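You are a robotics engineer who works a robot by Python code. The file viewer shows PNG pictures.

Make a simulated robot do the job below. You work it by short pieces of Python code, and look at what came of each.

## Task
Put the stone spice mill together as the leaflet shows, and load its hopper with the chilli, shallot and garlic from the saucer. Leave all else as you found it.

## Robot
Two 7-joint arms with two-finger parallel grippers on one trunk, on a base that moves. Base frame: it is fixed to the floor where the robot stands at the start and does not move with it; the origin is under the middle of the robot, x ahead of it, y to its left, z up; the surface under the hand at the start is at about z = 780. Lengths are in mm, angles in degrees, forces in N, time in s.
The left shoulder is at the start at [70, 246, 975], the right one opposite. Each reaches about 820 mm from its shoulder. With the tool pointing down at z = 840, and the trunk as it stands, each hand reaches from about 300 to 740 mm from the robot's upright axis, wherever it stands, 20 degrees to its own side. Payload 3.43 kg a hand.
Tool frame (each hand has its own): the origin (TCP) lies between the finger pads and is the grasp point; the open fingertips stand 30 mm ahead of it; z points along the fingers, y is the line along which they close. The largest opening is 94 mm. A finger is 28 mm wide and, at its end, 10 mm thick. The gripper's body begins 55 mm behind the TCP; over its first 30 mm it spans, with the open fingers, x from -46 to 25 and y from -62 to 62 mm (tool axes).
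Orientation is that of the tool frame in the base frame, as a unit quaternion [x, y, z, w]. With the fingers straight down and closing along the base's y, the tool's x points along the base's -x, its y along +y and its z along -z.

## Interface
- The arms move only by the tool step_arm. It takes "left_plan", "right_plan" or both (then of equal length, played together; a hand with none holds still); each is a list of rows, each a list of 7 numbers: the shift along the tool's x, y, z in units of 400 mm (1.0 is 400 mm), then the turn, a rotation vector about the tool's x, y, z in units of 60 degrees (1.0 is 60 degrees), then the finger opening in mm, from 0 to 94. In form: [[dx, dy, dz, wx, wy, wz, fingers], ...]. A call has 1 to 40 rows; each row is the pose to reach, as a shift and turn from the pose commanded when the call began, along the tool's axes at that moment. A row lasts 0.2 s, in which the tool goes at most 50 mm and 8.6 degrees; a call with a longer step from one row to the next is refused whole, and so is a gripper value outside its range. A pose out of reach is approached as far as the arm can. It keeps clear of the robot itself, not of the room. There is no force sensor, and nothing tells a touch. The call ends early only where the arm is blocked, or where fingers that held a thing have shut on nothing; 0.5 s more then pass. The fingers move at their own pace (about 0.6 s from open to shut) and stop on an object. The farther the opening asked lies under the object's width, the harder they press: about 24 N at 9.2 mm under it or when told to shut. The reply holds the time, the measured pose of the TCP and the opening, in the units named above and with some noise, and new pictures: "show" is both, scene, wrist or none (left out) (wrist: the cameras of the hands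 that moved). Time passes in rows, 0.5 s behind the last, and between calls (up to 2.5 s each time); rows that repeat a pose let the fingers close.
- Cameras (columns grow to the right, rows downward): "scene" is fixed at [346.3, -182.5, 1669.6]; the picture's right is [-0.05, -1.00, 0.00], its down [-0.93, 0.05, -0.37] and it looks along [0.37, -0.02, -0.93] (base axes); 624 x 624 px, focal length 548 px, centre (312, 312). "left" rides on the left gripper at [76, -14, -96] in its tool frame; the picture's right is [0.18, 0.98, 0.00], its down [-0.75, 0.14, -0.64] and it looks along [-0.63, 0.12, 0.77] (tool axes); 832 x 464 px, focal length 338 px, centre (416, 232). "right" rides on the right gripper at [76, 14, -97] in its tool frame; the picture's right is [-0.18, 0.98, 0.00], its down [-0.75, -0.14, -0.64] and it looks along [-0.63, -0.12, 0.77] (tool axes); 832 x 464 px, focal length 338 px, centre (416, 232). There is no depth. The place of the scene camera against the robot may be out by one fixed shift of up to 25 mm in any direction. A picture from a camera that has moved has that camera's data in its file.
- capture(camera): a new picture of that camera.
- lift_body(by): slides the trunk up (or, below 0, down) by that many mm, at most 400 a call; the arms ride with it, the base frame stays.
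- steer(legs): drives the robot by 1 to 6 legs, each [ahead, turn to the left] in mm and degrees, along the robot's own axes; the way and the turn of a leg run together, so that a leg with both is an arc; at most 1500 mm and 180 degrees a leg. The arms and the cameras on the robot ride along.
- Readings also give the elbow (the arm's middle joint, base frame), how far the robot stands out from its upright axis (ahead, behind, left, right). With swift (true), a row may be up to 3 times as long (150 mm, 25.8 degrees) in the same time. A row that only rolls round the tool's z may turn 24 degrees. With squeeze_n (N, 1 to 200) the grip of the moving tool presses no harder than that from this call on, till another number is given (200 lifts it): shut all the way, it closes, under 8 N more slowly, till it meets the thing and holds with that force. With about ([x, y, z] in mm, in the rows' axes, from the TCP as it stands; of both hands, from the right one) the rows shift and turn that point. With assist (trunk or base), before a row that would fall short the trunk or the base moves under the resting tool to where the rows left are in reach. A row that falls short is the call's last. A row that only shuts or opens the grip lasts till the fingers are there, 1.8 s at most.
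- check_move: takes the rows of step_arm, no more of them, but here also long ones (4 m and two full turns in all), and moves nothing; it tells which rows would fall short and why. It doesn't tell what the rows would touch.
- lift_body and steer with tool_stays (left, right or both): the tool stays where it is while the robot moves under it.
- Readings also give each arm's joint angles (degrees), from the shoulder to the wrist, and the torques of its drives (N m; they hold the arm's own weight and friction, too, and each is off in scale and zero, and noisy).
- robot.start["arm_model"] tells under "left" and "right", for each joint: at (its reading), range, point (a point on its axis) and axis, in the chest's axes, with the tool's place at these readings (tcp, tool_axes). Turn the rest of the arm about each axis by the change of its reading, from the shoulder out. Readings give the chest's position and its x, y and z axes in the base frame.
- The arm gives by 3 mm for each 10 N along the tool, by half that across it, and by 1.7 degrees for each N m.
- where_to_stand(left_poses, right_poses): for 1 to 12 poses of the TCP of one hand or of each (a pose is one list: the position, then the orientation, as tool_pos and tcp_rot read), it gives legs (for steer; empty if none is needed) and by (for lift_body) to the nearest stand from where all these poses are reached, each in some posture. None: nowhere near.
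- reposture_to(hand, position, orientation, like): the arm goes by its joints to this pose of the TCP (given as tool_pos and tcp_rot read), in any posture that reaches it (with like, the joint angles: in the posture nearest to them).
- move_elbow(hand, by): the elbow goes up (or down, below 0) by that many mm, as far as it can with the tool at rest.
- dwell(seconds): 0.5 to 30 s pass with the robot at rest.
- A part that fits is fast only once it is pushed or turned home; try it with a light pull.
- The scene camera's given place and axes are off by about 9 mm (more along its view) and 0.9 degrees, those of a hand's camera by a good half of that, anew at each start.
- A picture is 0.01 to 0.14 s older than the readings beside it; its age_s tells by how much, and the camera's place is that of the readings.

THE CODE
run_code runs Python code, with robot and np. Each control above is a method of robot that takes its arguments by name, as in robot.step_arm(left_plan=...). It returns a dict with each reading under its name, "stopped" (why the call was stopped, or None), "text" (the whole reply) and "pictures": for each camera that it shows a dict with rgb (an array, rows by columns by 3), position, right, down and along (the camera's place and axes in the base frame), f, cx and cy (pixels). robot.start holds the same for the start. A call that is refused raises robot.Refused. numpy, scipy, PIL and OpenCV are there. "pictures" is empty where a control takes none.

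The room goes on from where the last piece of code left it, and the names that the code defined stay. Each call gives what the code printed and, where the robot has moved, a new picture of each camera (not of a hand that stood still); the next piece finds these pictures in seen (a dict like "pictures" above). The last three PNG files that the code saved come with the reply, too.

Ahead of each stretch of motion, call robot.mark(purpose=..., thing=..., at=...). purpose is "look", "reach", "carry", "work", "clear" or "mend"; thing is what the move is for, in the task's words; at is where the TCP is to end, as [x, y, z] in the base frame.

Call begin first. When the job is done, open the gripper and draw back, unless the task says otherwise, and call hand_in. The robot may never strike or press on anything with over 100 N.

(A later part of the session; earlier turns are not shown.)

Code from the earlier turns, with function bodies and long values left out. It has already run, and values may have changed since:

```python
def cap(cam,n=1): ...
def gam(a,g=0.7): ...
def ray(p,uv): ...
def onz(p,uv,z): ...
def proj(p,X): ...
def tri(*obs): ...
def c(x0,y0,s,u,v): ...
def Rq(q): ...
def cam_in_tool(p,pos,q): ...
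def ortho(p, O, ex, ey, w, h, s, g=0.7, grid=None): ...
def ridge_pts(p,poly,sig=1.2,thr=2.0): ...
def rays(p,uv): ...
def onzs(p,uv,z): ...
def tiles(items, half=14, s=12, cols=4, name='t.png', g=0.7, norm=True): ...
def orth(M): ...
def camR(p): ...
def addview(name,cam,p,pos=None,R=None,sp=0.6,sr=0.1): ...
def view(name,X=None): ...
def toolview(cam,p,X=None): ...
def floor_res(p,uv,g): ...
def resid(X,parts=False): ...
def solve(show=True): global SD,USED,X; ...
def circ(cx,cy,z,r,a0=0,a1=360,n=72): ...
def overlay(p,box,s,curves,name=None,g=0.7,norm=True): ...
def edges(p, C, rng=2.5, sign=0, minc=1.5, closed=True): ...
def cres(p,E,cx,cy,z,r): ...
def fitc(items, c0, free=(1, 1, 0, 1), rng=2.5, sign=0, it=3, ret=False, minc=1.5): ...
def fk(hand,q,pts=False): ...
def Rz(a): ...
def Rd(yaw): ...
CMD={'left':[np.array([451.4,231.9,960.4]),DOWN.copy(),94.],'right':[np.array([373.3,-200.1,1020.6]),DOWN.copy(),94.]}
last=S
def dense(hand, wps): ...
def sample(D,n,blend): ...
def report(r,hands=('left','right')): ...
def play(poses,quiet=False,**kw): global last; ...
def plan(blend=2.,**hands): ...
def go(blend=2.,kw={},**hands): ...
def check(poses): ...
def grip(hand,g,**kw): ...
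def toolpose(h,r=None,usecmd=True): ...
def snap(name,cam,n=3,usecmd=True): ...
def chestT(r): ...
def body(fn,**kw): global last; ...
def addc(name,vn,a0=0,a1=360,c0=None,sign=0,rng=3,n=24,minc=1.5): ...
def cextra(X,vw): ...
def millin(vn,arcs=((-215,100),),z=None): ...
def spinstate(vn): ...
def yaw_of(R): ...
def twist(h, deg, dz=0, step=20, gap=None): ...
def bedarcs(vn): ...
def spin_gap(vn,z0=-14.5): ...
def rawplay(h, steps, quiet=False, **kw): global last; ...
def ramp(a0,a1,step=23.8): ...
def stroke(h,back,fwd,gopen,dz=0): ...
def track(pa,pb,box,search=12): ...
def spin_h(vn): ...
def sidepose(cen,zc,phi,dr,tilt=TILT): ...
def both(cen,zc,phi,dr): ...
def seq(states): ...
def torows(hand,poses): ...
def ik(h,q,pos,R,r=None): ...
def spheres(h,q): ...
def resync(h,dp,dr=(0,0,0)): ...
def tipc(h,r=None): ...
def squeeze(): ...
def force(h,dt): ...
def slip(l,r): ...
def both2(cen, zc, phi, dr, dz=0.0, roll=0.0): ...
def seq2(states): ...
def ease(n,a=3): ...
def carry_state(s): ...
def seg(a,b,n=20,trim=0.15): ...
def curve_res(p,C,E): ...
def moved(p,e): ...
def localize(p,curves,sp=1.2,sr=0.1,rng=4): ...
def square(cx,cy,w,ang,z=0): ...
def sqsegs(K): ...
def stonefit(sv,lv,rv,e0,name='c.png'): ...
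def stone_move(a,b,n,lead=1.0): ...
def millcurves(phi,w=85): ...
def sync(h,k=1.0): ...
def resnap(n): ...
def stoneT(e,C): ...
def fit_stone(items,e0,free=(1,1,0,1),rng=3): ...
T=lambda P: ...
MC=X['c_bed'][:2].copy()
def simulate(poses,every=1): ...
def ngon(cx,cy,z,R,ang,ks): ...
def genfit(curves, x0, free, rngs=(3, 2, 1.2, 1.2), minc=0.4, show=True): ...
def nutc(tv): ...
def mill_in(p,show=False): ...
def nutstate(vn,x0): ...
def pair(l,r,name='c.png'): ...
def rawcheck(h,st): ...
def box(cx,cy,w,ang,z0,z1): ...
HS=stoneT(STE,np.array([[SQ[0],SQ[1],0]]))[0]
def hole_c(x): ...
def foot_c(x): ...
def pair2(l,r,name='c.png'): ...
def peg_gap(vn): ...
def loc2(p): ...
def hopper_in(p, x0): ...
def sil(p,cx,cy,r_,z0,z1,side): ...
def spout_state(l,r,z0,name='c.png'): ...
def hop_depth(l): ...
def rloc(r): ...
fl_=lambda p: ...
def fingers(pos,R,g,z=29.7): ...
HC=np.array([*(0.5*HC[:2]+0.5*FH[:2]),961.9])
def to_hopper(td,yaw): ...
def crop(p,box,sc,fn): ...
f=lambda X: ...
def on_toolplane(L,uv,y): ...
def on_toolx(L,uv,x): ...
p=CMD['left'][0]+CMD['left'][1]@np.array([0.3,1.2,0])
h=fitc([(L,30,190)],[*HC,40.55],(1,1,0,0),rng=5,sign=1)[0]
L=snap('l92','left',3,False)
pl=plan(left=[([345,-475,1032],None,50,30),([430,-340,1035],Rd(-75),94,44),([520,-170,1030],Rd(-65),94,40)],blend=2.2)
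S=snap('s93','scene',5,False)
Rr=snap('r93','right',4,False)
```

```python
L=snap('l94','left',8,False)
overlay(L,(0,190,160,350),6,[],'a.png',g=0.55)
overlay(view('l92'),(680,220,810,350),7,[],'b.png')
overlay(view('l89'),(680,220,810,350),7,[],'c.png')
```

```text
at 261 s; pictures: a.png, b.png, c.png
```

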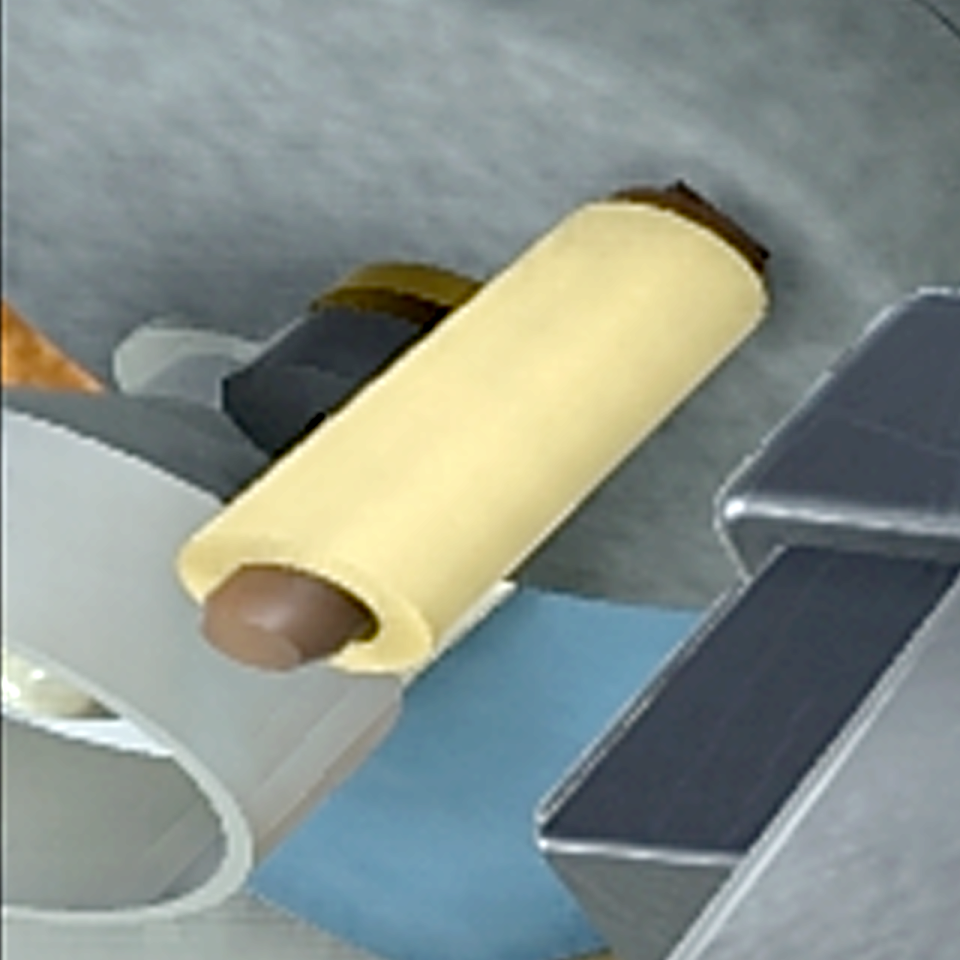

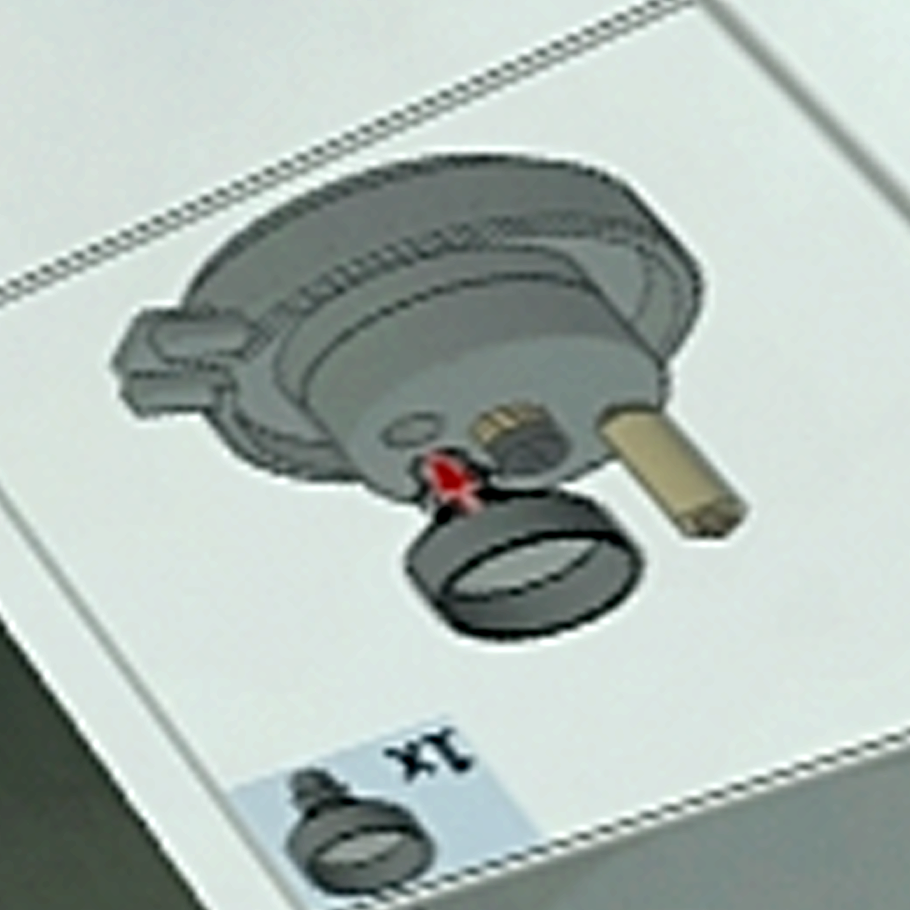

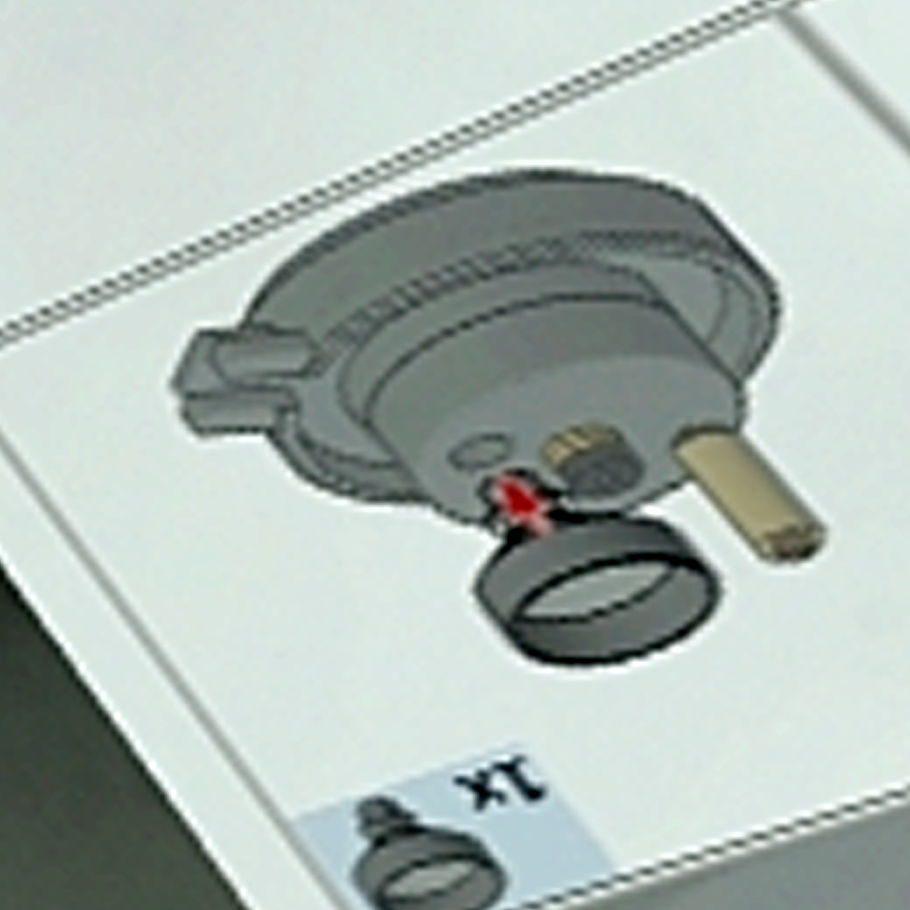

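Request:
hand_in()

```text
Handed in.
```

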